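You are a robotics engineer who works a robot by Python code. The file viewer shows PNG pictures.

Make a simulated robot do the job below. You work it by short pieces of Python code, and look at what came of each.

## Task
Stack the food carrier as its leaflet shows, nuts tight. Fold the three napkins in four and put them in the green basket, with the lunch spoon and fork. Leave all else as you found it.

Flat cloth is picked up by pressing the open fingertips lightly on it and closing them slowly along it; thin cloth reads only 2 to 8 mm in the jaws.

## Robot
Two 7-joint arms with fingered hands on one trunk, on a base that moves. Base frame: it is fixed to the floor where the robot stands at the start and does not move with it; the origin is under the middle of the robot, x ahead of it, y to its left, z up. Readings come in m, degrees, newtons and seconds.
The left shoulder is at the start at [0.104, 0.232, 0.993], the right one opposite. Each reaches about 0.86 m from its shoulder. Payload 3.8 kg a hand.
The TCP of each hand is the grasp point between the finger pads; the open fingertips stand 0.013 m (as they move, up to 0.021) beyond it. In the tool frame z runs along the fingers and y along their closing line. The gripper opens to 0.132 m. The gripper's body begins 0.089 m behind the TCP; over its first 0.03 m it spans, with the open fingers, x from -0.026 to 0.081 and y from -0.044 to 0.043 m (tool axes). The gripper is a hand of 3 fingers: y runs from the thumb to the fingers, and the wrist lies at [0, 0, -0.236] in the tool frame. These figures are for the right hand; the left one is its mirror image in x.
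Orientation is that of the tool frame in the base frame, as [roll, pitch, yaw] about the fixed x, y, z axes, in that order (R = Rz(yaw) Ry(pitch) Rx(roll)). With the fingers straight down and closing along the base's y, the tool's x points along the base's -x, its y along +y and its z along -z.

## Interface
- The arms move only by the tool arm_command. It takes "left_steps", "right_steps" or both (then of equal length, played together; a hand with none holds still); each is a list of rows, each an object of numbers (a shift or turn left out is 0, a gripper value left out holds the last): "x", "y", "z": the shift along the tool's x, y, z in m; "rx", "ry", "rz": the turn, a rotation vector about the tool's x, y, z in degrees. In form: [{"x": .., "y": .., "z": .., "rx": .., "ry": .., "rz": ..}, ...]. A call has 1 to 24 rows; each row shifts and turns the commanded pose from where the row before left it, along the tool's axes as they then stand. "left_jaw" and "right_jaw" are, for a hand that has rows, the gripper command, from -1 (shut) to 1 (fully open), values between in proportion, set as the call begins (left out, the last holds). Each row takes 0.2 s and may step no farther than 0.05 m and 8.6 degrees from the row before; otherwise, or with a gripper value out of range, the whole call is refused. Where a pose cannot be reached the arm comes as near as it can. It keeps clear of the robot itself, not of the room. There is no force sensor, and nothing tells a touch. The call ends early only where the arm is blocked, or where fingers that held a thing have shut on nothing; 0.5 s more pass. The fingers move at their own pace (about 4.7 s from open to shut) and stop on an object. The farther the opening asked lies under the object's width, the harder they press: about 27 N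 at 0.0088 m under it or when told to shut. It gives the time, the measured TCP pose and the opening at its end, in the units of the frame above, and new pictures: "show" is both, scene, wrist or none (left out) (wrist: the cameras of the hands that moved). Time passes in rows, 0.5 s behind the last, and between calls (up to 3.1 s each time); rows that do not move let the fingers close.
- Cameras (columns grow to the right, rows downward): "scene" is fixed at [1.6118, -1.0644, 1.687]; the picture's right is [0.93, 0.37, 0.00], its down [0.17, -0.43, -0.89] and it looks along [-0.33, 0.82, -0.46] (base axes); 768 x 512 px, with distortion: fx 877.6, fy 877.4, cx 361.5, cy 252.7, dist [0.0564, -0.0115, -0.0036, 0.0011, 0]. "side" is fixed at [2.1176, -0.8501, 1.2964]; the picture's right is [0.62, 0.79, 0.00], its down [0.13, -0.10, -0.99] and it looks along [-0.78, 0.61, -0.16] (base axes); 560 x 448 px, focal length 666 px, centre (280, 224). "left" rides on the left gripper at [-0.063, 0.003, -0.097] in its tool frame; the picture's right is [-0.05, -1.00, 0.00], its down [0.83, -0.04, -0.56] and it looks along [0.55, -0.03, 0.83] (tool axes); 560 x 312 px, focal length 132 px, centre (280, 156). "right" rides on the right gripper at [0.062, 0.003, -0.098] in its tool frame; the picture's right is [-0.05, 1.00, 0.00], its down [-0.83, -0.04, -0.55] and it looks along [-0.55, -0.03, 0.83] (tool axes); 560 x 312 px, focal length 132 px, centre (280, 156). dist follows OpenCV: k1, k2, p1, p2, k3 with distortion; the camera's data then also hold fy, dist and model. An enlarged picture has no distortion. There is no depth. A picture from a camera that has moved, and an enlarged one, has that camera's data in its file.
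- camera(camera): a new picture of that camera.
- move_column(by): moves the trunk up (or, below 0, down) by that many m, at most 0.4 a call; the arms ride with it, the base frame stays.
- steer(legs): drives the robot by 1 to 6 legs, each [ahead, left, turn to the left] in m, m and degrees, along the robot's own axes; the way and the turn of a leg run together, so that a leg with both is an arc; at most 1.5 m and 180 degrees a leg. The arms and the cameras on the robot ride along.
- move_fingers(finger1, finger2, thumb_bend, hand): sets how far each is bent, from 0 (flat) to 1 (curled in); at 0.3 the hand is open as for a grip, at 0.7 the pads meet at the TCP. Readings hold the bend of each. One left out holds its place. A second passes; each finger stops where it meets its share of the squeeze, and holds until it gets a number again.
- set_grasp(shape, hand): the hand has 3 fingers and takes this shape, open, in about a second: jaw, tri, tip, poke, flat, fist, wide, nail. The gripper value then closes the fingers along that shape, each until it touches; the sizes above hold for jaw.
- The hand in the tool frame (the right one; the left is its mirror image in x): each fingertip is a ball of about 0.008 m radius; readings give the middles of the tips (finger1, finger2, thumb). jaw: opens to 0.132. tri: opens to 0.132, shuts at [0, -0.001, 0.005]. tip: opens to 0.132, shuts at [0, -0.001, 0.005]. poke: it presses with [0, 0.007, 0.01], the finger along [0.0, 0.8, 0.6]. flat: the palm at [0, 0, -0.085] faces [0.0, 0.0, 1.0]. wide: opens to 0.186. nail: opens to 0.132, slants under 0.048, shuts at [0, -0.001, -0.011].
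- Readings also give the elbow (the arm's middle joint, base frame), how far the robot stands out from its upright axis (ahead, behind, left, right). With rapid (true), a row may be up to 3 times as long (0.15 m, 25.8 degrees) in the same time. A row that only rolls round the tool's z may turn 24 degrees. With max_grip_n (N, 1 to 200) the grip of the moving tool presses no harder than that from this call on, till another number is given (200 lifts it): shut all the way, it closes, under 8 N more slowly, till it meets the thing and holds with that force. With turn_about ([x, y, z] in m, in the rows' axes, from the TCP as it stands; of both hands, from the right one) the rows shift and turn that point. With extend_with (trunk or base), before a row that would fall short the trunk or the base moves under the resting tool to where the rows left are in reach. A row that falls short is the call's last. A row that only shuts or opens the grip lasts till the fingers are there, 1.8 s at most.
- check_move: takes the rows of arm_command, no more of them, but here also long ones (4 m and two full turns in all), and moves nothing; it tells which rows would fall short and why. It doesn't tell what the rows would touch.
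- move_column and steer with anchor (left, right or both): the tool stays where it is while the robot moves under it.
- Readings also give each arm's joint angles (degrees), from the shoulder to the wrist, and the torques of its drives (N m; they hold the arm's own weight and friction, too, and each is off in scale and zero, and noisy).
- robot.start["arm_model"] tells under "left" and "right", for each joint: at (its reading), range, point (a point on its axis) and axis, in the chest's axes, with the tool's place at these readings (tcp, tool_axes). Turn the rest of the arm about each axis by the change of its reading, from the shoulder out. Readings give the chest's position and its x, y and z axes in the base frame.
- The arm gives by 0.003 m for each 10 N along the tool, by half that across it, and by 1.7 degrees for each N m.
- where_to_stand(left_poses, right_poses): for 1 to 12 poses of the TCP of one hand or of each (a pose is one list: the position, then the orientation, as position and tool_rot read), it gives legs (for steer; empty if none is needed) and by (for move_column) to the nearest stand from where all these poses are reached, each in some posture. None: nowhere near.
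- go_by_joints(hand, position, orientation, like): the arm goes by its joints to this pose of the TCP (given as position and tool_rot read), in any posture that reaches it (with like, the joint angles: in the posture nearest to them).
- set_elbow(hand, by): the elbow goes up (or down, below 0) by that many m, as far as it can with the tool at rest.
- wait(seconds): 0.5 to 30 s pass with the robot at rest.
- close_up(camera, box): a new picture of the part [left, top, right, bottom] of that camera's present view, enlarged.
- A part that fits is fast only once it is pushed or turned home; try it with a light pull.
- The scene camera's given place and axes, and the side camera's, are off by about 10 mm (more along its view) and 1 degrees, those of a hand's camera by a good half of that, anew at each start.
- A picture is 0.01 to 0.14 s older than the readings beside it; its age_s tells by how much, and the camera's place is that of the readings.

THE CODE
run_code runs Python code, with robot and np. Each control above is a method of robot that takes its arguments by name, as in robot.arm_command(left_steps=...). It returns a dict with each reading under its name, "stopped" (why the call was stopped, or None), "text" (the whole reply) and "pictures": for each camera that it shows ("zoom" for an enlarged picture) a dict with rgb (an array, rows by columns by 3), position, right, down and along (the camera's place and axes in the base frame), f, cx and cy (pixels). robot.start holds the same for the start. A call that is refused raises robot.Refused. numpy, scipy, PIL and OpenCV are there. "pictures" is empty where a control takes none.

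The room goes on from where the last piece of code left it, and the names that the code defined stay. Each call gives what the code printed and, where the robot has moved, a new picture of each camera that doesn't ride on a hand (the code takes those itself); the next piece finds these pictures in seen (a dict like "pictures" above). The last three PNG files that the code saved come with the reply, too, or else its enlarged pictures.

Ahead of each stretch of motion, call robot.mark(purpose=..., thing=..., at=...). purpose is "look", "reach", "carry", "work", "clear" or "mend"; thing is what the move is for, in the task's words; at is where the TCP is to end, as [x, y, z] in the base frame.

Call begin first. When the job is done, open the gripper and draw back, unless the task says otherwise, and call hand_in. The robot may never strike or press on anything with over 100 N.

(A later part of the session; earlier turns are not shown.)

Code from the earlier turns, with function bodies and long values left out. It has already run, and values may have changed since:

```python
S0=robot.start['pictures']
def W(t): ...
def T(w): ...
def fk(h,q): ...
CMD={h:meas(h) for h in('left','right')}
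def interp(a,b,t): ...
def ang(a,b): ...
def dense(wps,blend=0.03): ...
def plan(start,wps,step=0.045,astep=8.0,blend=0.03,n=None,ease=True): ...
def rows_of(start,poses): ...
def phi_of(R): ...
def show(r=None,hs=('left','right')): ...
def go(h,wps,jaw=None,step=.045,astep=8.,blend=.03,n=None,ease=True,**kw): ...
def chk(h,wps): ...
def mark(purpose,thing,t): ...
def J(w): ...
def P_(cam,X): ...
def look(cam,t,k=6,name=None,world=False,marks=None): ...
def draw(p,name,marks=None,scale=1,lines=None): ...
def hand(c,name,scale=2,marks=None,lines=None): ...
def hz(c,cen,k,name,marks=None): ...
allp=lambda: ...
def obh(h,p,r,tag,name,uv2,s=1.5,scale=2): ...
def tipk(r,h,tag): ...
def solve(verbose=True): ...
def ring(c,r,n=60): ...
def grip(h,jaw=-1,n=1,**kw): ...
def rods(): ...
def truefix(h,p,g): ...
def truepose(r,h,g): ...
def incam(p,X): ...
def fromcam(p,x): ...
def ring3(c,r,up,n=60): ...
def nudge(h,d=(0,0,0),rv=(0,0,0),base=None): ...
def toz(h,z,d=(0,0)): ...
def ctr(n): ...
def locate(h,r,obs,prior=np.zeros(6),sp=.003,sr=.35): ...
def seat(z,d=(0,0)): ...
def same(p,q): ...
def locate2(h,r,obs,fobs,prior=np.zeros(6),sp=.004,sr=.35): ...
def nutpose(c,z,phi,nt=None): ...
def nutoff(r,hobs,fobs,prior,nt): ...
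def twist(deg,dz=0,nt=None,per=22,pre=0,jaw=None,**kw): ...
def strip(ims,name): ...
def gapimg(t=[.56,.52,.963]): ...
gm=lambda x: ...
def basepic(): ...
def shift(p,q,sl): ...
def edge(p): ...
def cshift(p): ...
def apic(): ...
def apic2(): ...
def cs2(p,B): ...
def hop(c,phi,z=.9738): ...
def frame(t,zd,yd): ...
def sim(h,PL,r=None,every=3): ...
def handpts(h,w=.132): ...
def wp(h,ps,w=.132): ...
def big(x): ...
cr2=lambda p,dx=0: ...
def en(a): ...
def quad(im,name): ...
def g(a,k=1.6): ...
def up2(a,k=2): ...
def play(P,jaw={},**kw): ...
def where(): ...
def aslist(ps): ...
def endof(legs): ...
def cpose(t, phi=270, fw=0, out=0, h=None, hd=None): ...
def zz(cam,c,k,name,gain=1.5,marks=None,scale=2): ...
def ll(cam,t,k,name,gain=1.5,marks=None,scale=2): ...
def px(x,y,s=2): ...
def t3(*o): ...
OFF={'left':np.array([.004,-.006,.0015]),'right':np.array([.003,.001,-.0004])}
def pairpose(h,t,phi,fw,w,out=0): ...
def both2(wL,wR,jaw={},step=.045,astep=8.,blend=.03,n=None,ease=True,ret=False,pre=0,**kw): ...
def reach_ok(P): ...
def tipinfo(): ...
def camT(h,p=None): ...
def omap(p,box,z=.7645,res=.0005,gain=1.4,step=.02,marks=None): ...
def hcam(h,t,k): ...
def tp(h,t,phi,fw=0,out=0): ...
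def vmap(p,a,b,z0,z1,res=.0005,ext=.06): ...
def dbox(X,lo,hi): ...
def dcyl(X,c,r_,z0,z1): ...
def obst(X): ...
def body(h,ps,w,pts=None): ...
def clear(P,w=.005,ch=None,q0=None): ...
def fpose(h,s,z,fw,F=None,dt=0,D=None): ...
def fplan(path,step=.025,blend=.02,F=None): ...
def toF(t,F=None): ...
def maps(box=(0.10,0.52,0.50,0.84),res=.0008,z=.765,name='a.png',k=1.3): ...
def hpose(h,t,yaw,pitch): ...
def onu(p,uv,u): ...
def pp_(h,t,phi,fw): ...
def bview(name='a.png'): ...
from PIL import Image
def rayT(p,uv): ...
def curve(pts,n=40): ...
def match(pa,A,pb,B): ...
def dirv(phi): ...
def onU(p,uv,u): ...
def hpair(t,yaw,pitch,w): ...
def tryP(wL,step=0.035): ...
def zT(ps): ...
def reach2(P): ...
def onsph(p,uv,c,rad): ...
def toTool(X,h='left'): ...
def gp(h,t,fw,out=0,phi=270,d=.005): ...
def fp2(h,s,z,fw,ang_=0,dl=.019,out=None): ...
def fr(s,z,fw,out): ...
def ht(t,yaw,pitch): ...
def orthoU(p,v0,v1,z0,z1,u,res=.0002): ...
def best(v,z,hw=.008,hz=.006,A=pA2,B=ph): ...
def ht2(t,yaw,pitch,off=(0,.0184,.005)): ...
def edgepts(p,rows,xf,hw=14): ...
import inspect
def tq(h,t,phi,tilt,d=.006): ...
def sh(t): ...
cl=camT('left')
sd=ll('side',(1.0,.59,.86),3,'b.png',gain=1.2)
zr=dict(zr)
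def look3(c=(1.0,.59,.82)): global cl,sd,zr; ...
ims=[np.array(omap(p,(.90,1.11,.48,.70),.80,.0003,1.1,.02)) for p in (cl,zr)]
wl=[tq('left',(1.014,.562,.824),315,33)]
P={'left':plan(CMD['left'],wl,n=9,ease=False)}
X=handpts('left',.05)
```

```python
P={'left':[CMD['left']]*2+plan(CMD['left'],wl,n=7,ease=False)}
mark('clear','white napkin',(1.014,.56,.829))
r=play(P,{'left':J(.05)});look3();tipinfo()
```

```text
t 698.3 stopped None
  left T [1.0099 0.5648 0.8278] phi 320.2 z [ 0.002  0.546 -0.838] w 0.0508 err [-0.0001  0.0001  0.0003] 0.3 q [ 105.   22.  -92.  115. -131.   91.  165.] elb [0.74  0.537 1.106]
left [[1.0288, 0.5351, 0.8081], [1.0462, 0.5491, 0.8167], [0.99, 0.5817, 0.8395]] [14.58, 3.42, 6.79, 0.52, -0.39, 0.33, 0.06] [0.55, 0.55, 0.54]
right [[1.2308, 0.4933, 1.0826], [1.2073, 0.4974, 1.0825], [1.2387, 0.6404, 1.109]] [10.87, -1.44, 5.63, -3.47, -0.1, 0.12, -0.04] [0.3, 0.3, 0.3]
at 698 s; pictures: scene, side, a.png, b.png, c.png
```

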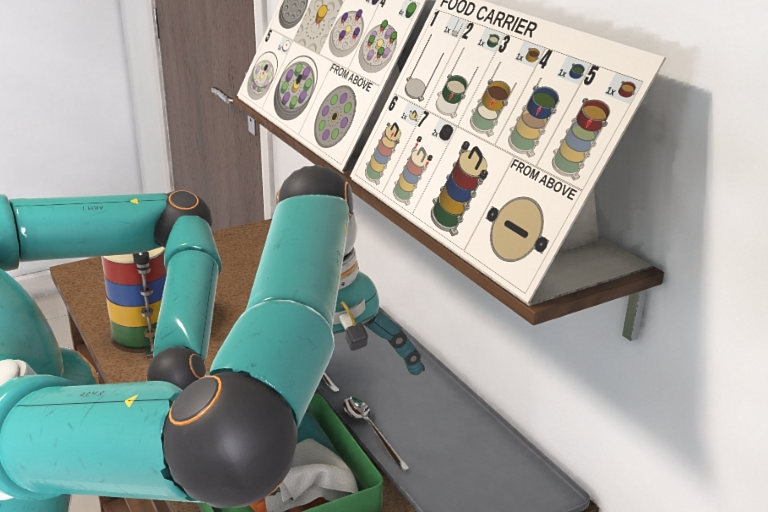

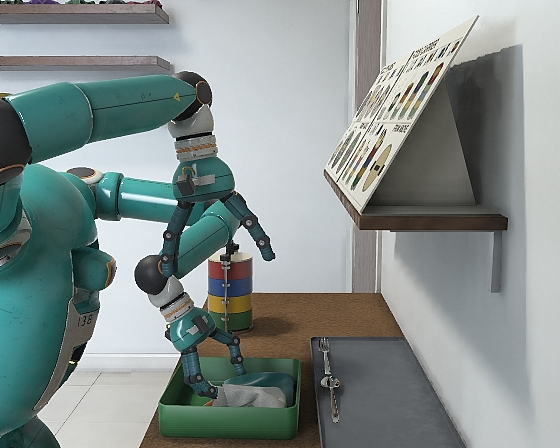

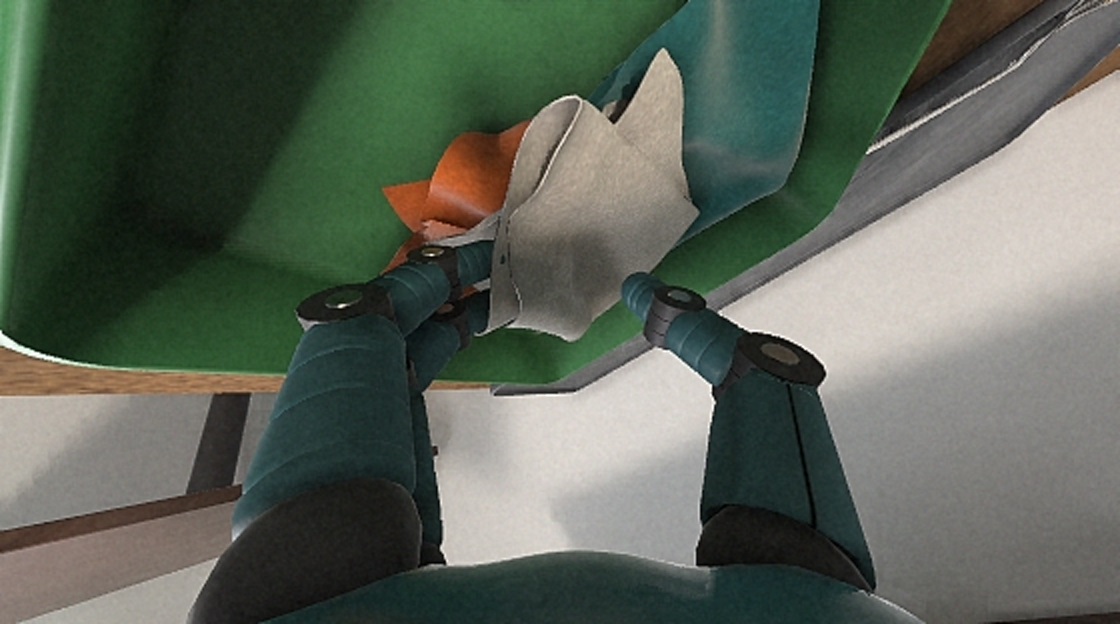

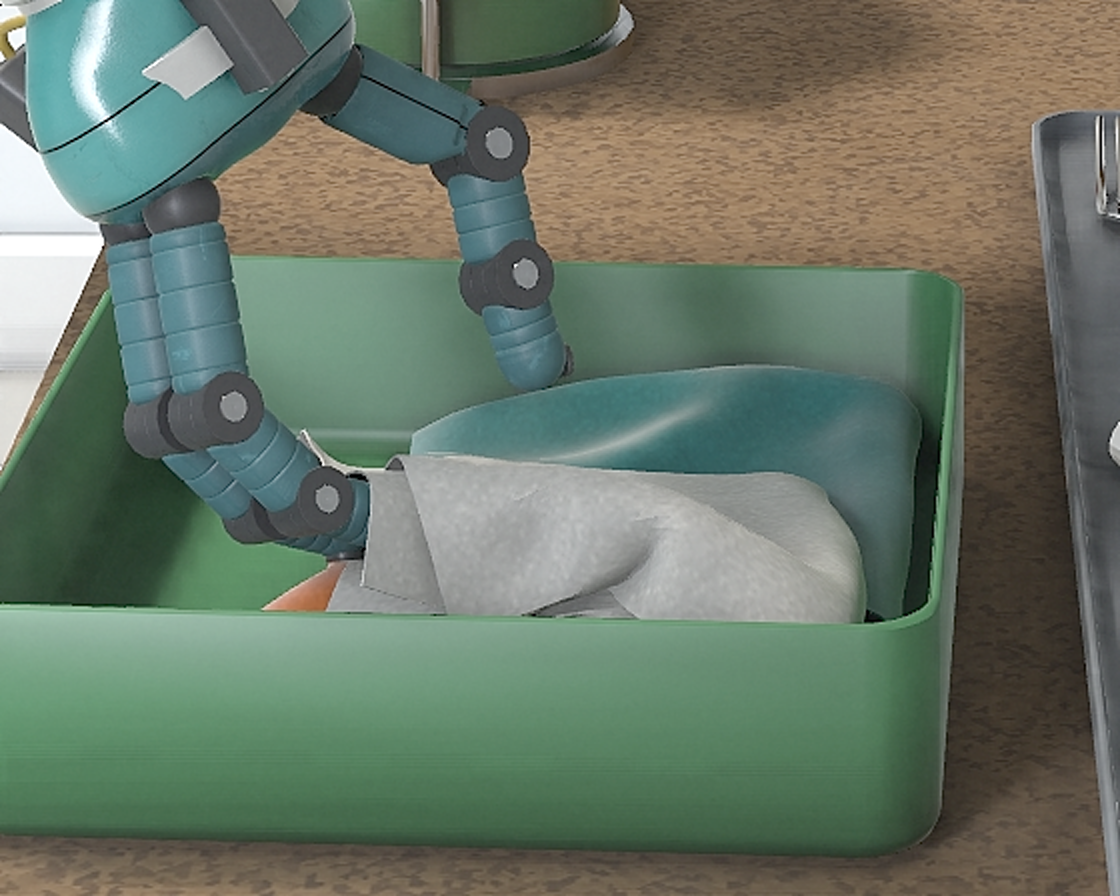

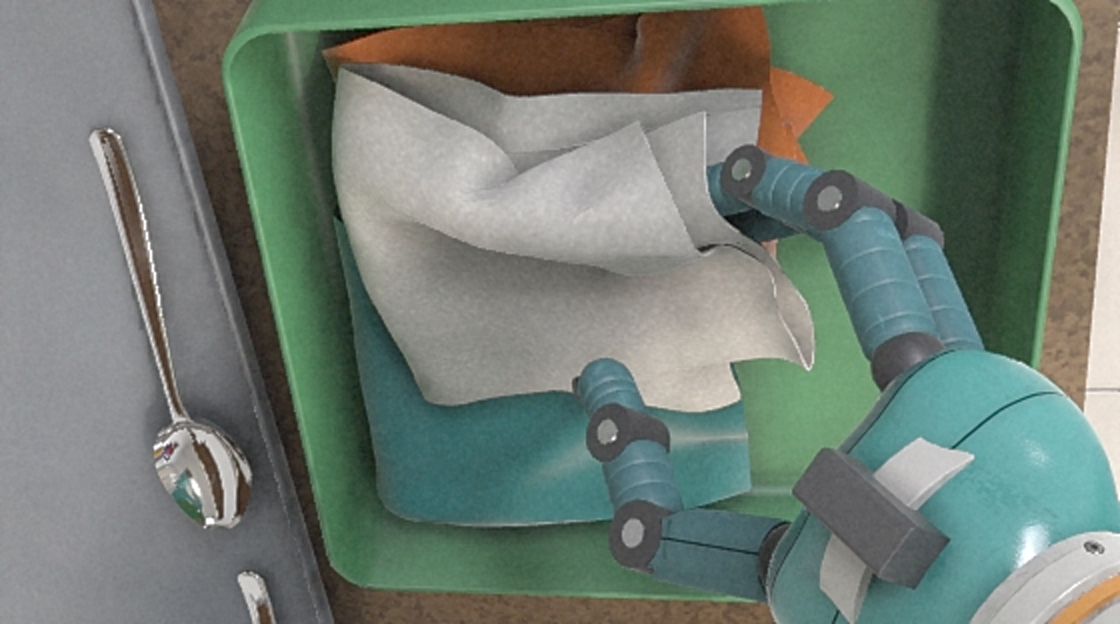

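```python
s1=ll('scene',(.96,.757,.772),6,'a.png',gain=1.2)
s2=ll('scene',(.72,.757,.772),6,'b.png',gain=1.2)
d1=ll('side',(.87,.757,.772),4.6,'c.png',gain=1.2)
```

```text
at 698 s; pictures: a.png, b.png, c.png
```

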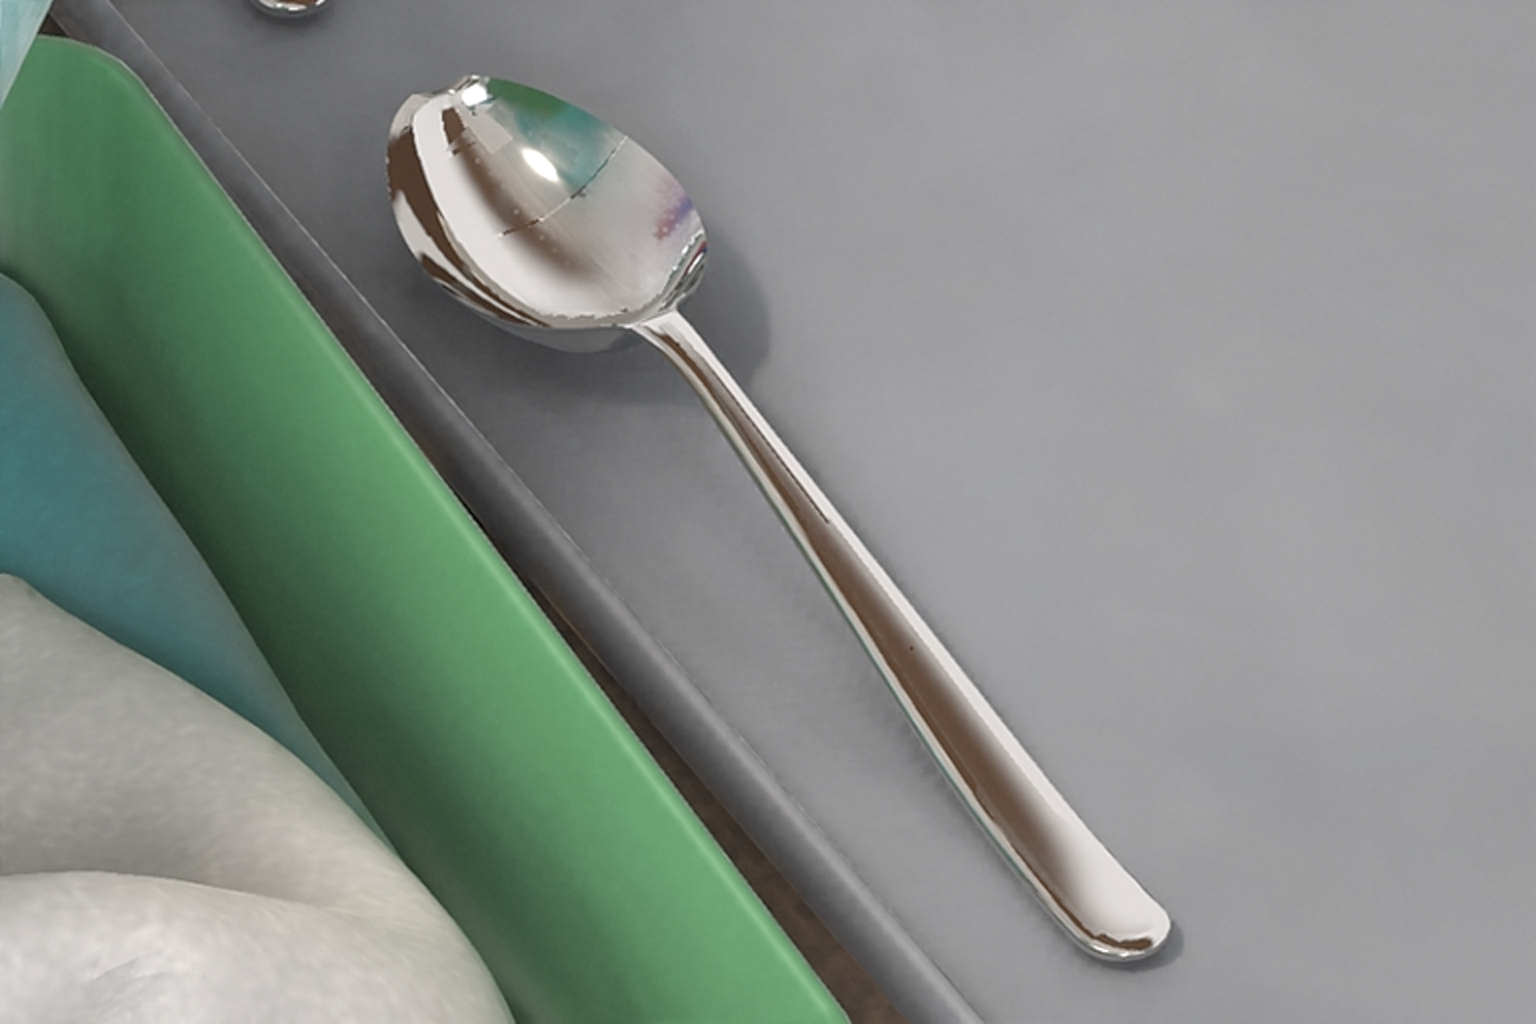

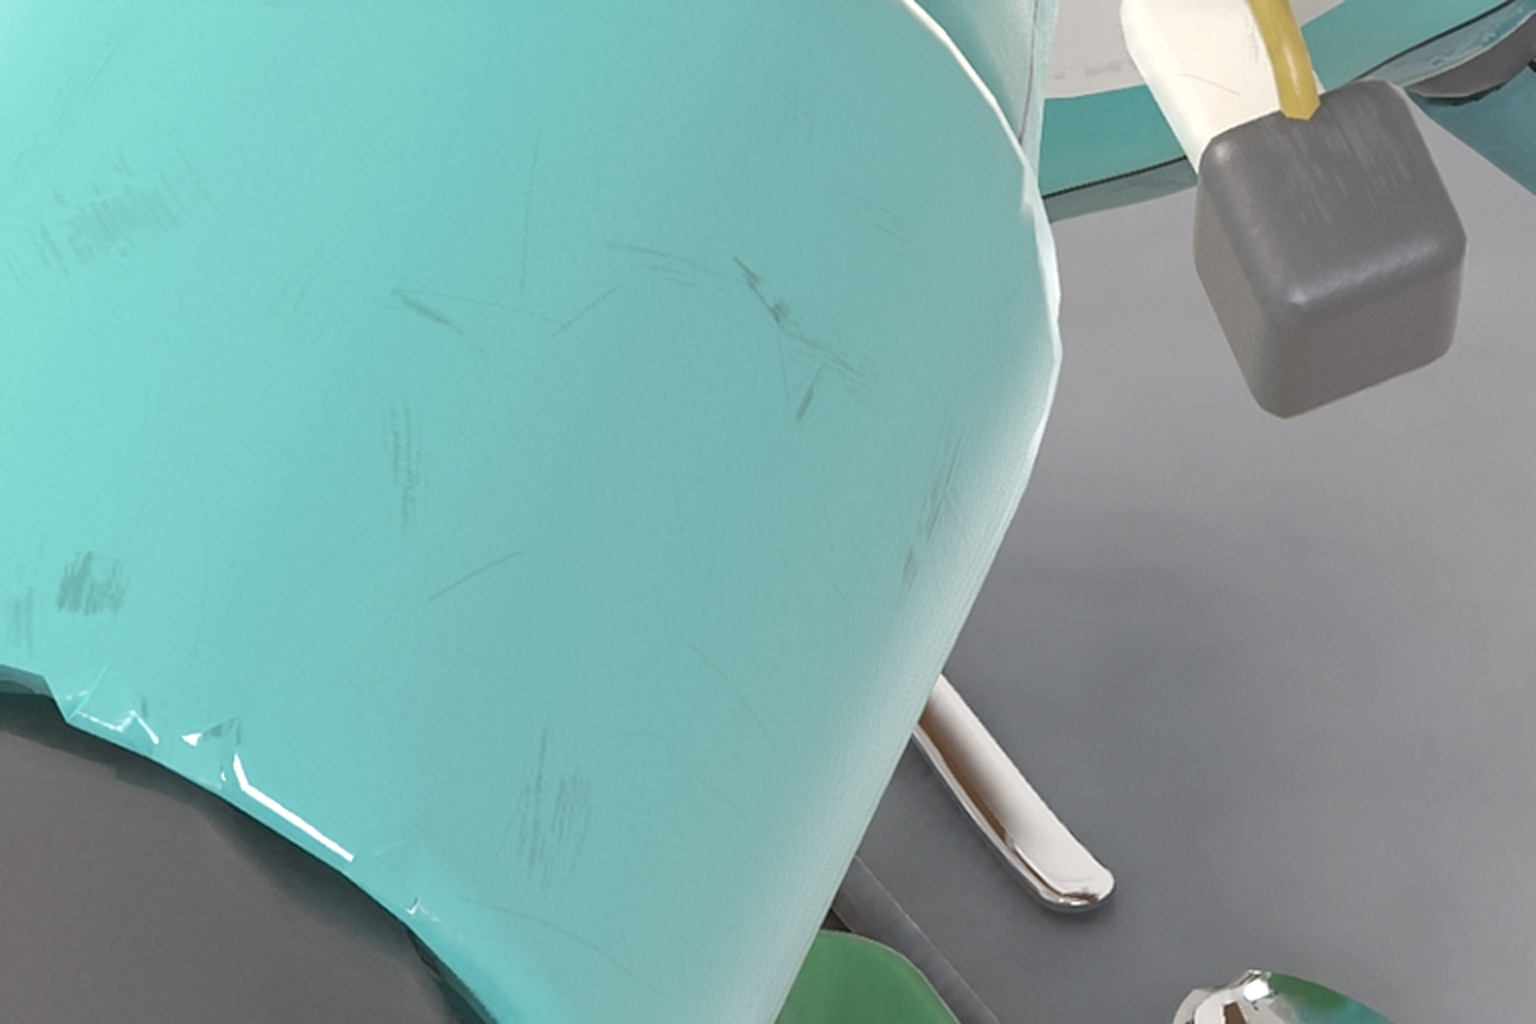

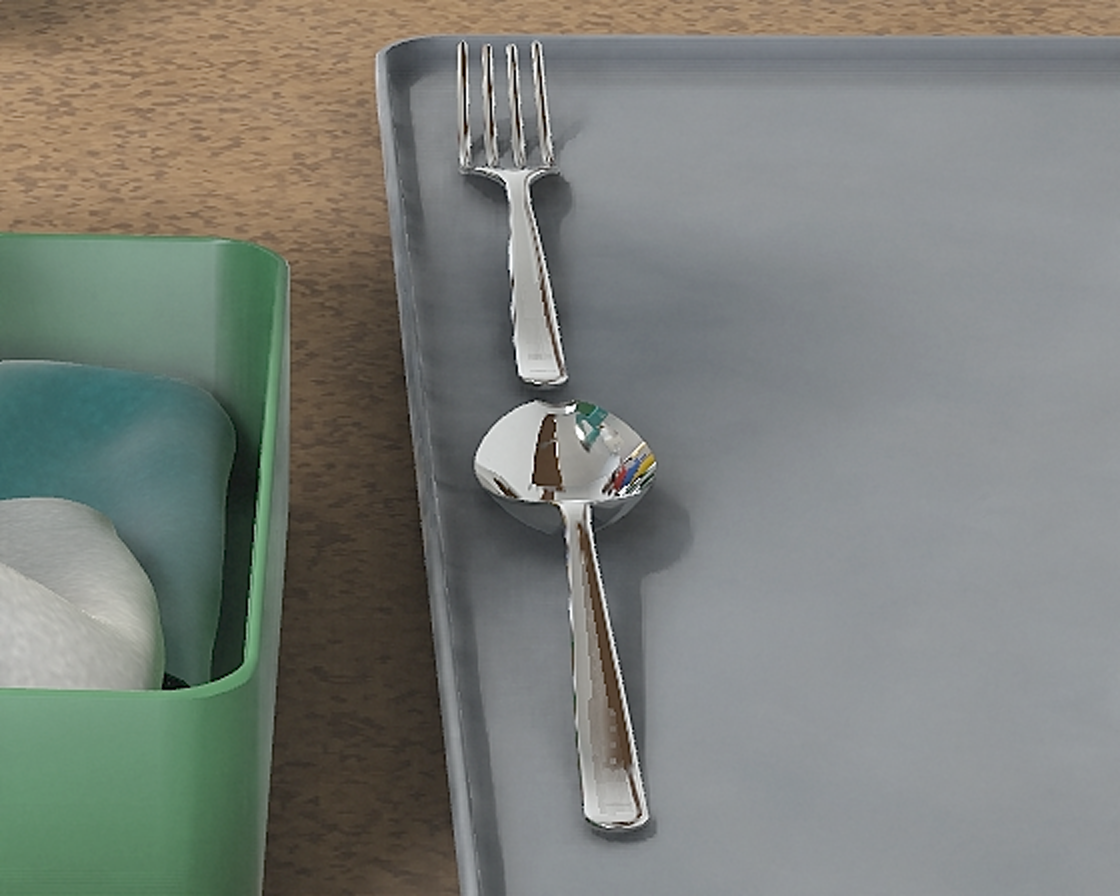

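```python
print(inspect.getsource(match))
print('spoon tip',end=' ');t3((s1,px(445,88)),(d1,px(556,402)))
print('spoon neck',end=' ');t3((s1,px(655,319)),(d1,px(577,503)))
print('spoon end',end=' ');t3((s1,px(1135,955)),(d1,px(617,828)))
print('fork end',end=' ');t3((s2,px(1088,906)),(d1,px(543,384)))
r1=dict(ll('right',(.80,.757,.775),6,'a.png',gain=1.3));r1['position']=r1['position']+W(OFF['right'])
l1=dict(ll('left',(.72,.757,.775),3.5,'b.png',gain=1.3));l1['position']=l1['position']+W(OFF['left'])
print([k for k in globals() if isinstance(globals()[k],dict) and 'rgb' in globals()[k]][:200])
```

```text
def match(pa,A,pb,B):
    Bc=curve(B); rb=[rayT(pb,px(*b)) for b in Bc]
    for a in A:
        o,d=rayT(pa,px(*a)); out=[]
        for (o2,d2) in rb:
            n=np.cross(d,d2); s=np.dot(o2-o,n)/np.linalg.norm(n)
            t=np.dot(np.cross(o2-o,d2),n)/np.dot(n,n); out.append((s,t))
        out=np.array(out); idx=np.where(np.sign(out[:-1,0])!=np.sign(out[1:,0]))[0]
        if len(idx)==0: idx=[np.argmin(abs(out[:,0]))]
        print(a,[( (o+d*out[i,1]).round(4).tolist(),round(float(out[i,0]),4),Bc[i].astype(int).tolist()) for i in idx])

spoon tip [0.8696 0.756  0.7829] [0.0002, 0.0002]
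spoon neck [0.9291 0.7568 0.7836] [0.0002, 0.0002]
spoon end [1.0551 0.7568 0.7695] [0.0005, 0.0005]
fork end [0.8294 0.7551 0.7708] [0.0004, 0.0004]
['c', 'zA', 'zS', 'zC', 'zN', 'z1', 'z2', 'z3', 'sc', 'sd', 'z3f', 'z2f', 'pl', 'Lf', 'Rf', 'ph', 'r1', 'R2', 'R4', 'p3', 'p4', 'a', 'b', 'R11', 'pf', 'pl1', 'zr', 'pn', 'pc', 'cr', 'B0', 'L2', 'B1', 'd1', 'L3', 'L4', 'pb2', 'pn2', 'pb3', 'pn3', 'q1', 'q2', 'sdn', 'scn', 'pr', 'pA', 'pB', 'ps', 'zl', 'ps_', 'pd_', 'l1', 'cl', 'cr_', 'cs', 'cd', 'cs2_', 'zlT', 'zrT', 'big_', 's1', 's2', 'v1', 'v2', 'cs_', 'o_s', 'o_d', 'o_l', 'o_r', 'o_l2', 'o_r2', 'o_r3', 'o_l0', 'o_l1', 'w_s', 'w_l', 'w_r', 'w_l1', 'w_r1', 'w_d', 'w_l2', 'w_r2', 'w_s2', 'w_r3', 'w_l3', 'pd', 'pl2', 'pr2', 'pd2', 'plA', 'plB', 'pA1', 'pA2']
at 698 s; pictures: a.png, b.png
```

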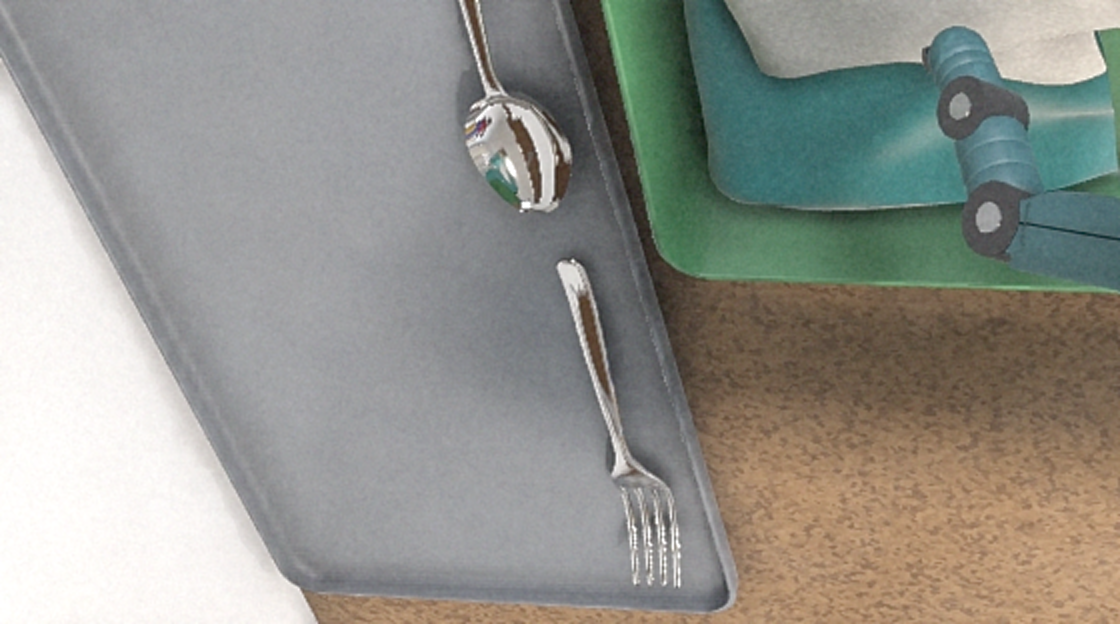

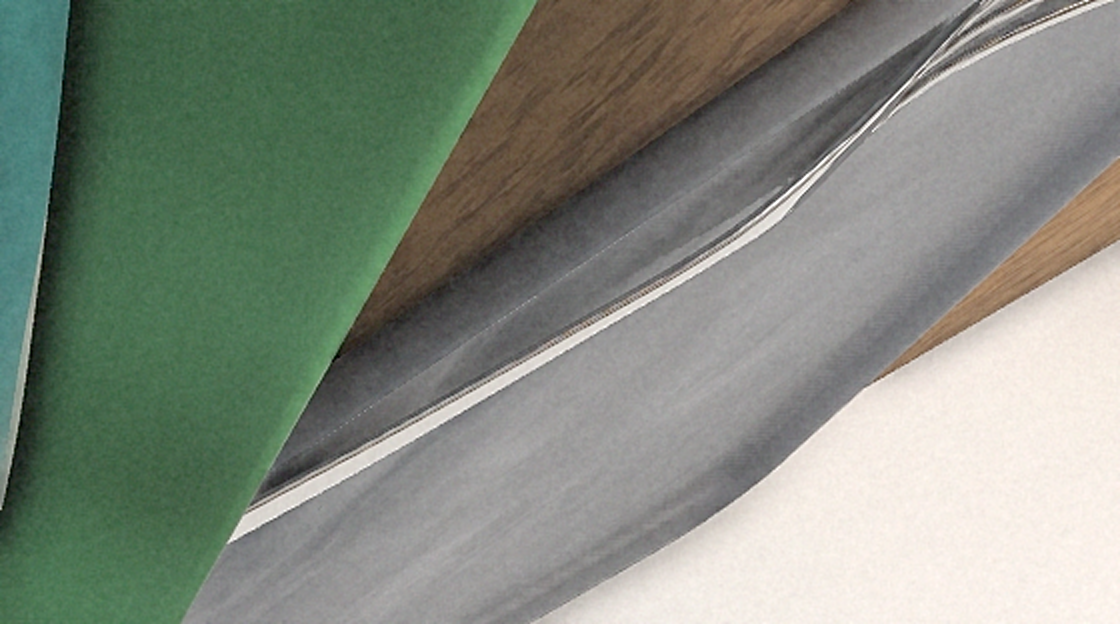

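```python
def onV(p,uv,v):
    o,d=rayT(p,uv);return o+d*(v-o[1])/d[1]
print('fork neck (side,right)',end=' ');t3((d1,px(518,176)),(r1,px(624,468)))
print('fork end (side,right)',end=' ');t3((d1,px(543,384)),(r1,px(568,259)))
print('spoon neck (side,right)',end=' ');t3((d1,px(577,503)),(r1,px(495,94)))
print('tine1',end=' ');t3((d1,px(463,42)),(r1,px(678,586)))
print('tine4',end=' ');t3((d1,px(537,41)),(r1,px(637,583)))
for uv in [(245,521),(400,432),(560,343),(700,262),(780,210),(840,148),(900,95)]: print(uv,onV(l1,px(*uv),.7548).round(4))
print('spoon');
for uv in [(655,319),(700,372),(770,465),(850,575),(930,690),(1010,800),(1090,905),(1135,950)]: print(uv,onV(s1,px(*uv),.7568).round(4))
# widths from the side view
for uvl,uvr,u in [((566,530),(591,530),.94),((570,600),(605,600),.97),((575,700),(628,700),1.01),((583,800),(647,800),1.045),((509,200),(530,200),.70),((510,260),(544,260),.74),((514,350),(564,350),.81)]:
    print(u,onU(d1,px(*uvl),u).round(4),onU(d1,px(*uvr),u).round(4))
# tray floor by the shadow / rim
S00=S0['scene']
```

```text
fork neck (side,right) [0.6972 0.7551 0.7724] [0.0018, 0.0018]
fork end (side,right) [0.8245 0.7537 0.7674] [0.0026, 0.0026]
spoon neck (side,right) [0.9255 0.7552 0.7806] [0.0025, 0.0025]
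tine1 [0.6226 0.7437 0.7818] [0.0028, 0.0028]
tine4 [0.6243 0.763  0.7825] [0.003, 0.003]
(245, 521) [0.7911 0.7548 0.7708]
(400, 432) [0.7641 0.7548 0.7735]
(560, 343) [0.7395 0.7548 0.7765]
(700, 262) [0.7195 0.7548 0.7784]
(780, 210) [0.708  0.7548 0.7784]
(840, 148) [0.6963 0.7548 0.7744]
(900, 95) [0.6863 0.7548 0.7721]
spoon
(655, 319) [0.9289 0.7568 0.7832]
(700, 372) [0.9414 0.7568 0.7829]
(770, 465) [0.9606 0.7568 0.7807]
(850, 575) [0.982  0.7568 0.7775]
(930, 690) [1.0031 0.7568 0.7736]
(1010, 800) [1.0237 0.7568 0.7706]
(1090, 905) [1.0438 0.7568 0.7685]
(1135, 950) [1.0548 0.7568 0.7695]
0.94 [0.94   0.7539 0.7822] [0.94   0.7592 0.7823]
0.97 [0.97   0.753  0.7796] [0.97   0.7603 0.7796]
1.01 [1.01   0.7516 0.7757] [1.01   0.7623 0.7758]
1.045 [1.045  0.7511 0.7708] [1.045  0.7636 0.7709]
0.7 [0.7    0.7541 0.7684] [0.7    0.7594 0.7684]
0.74 [0.74   0.7523 0.7676] [0.74   0.7606 0.7676]
0.81 [0.81   0.7497 0.7717] [0.81   0.7613 0.7718]
at 698 s; pictures: none, as the robot has not moved
```

```python
wl=[tq('left',(1.018,.540,.827),313,31),tq('left',(1.014,.530,.850),310,26),tq('left',(.985,.555,.905),298,16)]
P={'left':plan(CMD['left'],wl,.02,6,.012)}
print(len(P['left']),reach2(P));clear(P,.05)
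for a in P['left']:
    X=T(a[0]+np.array(handpts('left',.05))@a[1].T)+OFF['left'];print(X[[0,4,8]].round(3).tolist())
```

```text
7 True
left {'basket': (0.025, 1, 9)} ik 0.0002 q [105, 22, -91, 115, -130, 88, 133] [111, 35, -79, 118, -103, 92, 165]
[[1.047, 0.539, 0.818], [1.03, 0.525, 0.809], [0.993, 0.572, 0.84]]
[[1.048, 0.522, 0.827], [1.03, 0.508, 0.819], [0.995, 0.558, 0.848]]
[[1.043, 0.516, 0.844], [1.024, 0.502, 0.838], [0.992, 0.554, 0.864]]
[[1.034, 0.519, 0.861], [1.015, 0.506, 0.855], [0.985, 0.562, 0.879]]
[[1.025, 0.524, 0.876], [1.005, 0.512, 0.871], [0.979, 0.57, 0.894]]
[[1.016, 0.53, 0.892], [0.995, 0.518, 0.888], [0.973, 0.578, 0.908]]
[[1.011, 0.532, 0.899], [0.99, 0.521, 0.896], [0.97, 0.582, 0.915]]
at 698 s; pictures: scene, side
```

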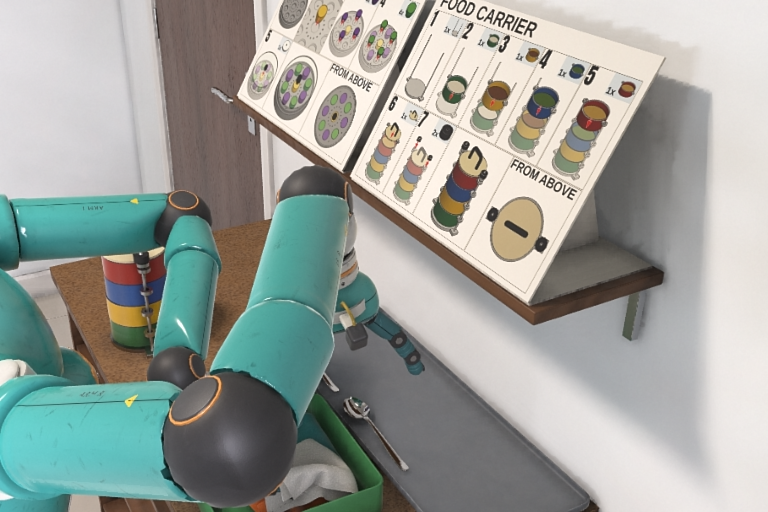

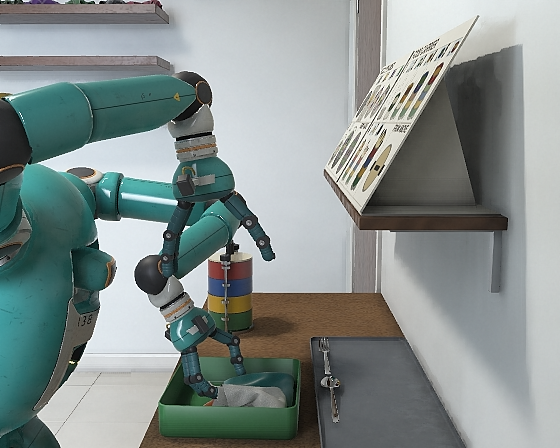

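```python
wl=[tq('left',(1.019,.535,.827),313,30),tq('left',(1.016,.527,.850),310,25),tq('left',(.975,.56,.91),297,15)]
P={'left':plan(CMD['left'],wl,.02,6,.010)}
print(len(P['left']),reach2(P));clear(P,.05)
mark('clear','white napkin',(.975,.56,.916))
r=play(P);look3((1.0,.58,.80))
```

```text
8 True
left {'basket': (0.021, 1, 9)} ik 0.0002 q [105, 22, -91, 115, -130, 88, 130] [111, 37, -79, 118, -101, 92, 165]
t 700.3 stopped None
  left T [0.9705 0.564  0.9145] phi 297.5 z [ 0.001  0.258 -0.966] w 0.0508 err [-0.0005 -0.0004  0.0002] 0.3 q [ 111.   37.  -78.  116. -101.   88.  130.] elb [0.675 0.535 1.169]
at 700 s; pictures: scene, side, a.png, b.png, c.png
```

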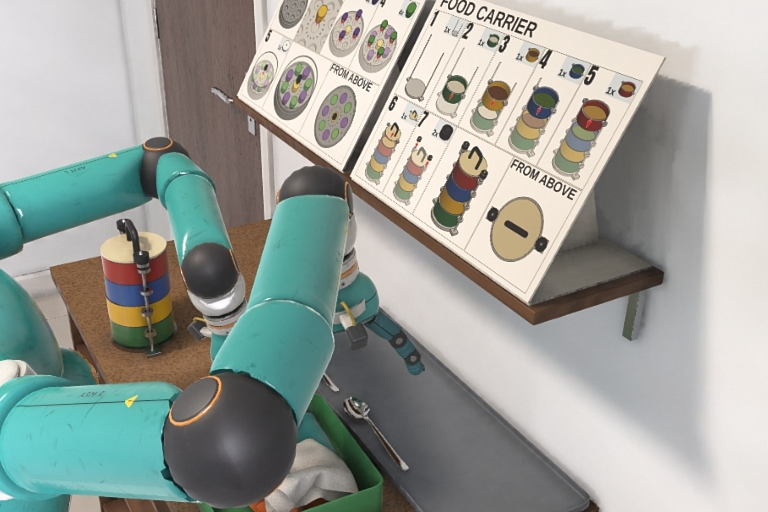

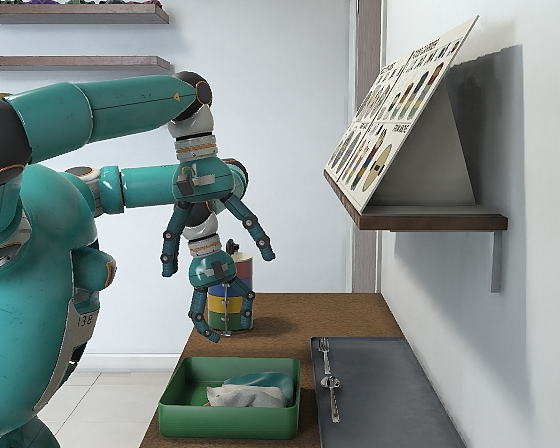

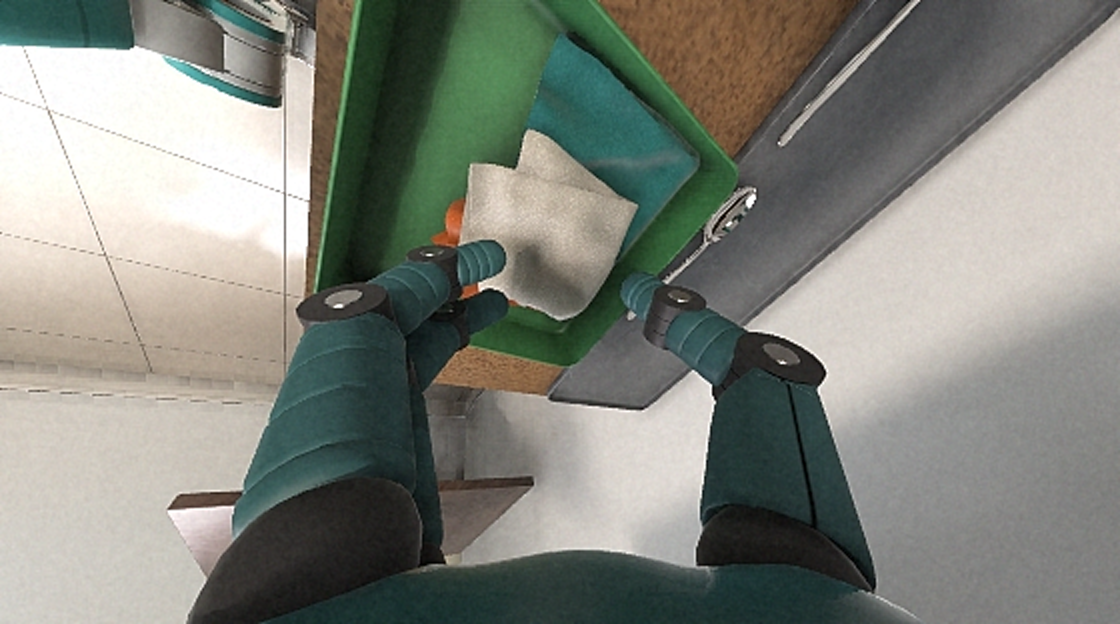

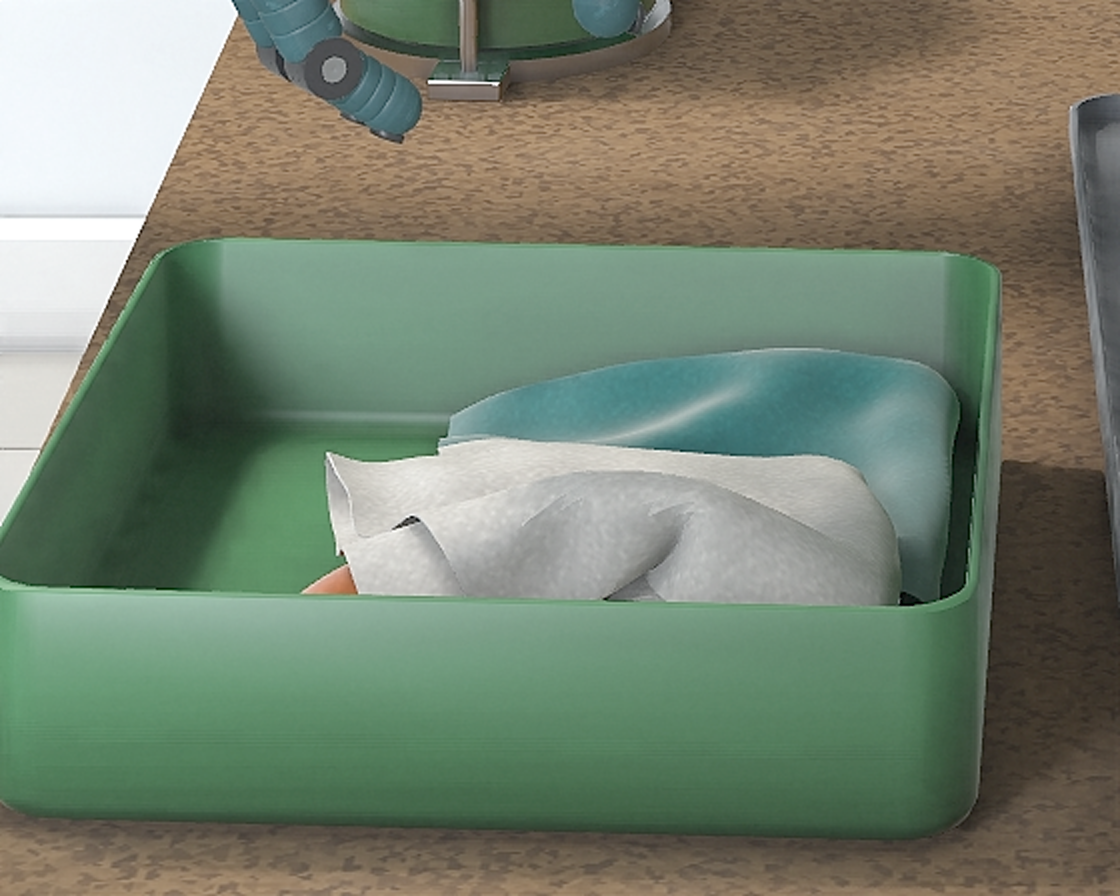

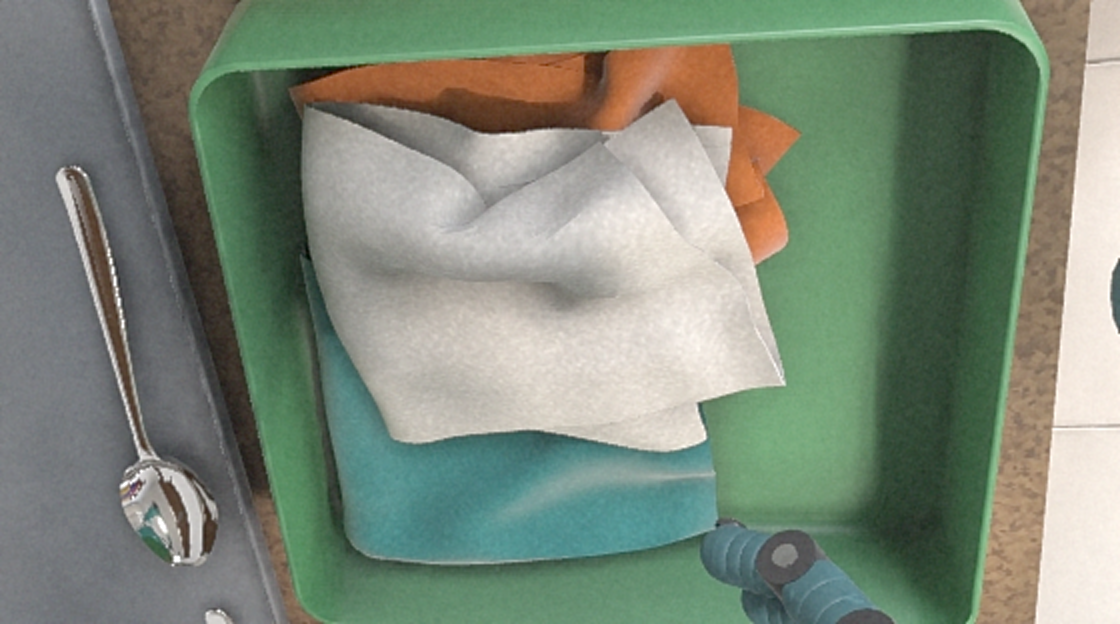

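```python
zl=dict(ll('left',(1.0,.58,.80),3.2,'b.png',gain=1.2));zl['position']=zl['position']+W(OFF['left'])
print('F',end=' ');t3((sd,px(328,453)),(zr,px(785,384)))
sc=ll('scene',(1.02,.60,.80),6,'c.png',gain=1.1)
ims=[np.array(omap(p,(.87,1.13,.44,.70),.795,.0004,1.1,.02)) for p in (cl,zr)]
Image.fromarray(np.concatenate(ims,1)).save('a.png')
for uv in [(610,471),(660,474),(560,475)]:
    for u in(1.01,1.025,1.04): print(uv,onU(sd,px(*uv),u).round(3))
```

```text
F [0.9693 0.513  0.8006] [0.0029, 0.0029]
(610, 471) [1.01  0.594 0.813]
(610, 471) [1.025 0.595 0.82 ]
(610, 471) [1.04  0.596 0.826]
(660, 474) [1.01  0.606 0.813]
(660, 474) [1.025 0.607 0.819]
(660, 474) [1.04  0.608 0.825]
(560, 475) [1.01  0.581 0.812]
(560, 475) [1.025 0.582 0.819]
(560, 475) [1.04  0.583 0.825]
at 700 s; pictures: b.png, c.png, a.png
```

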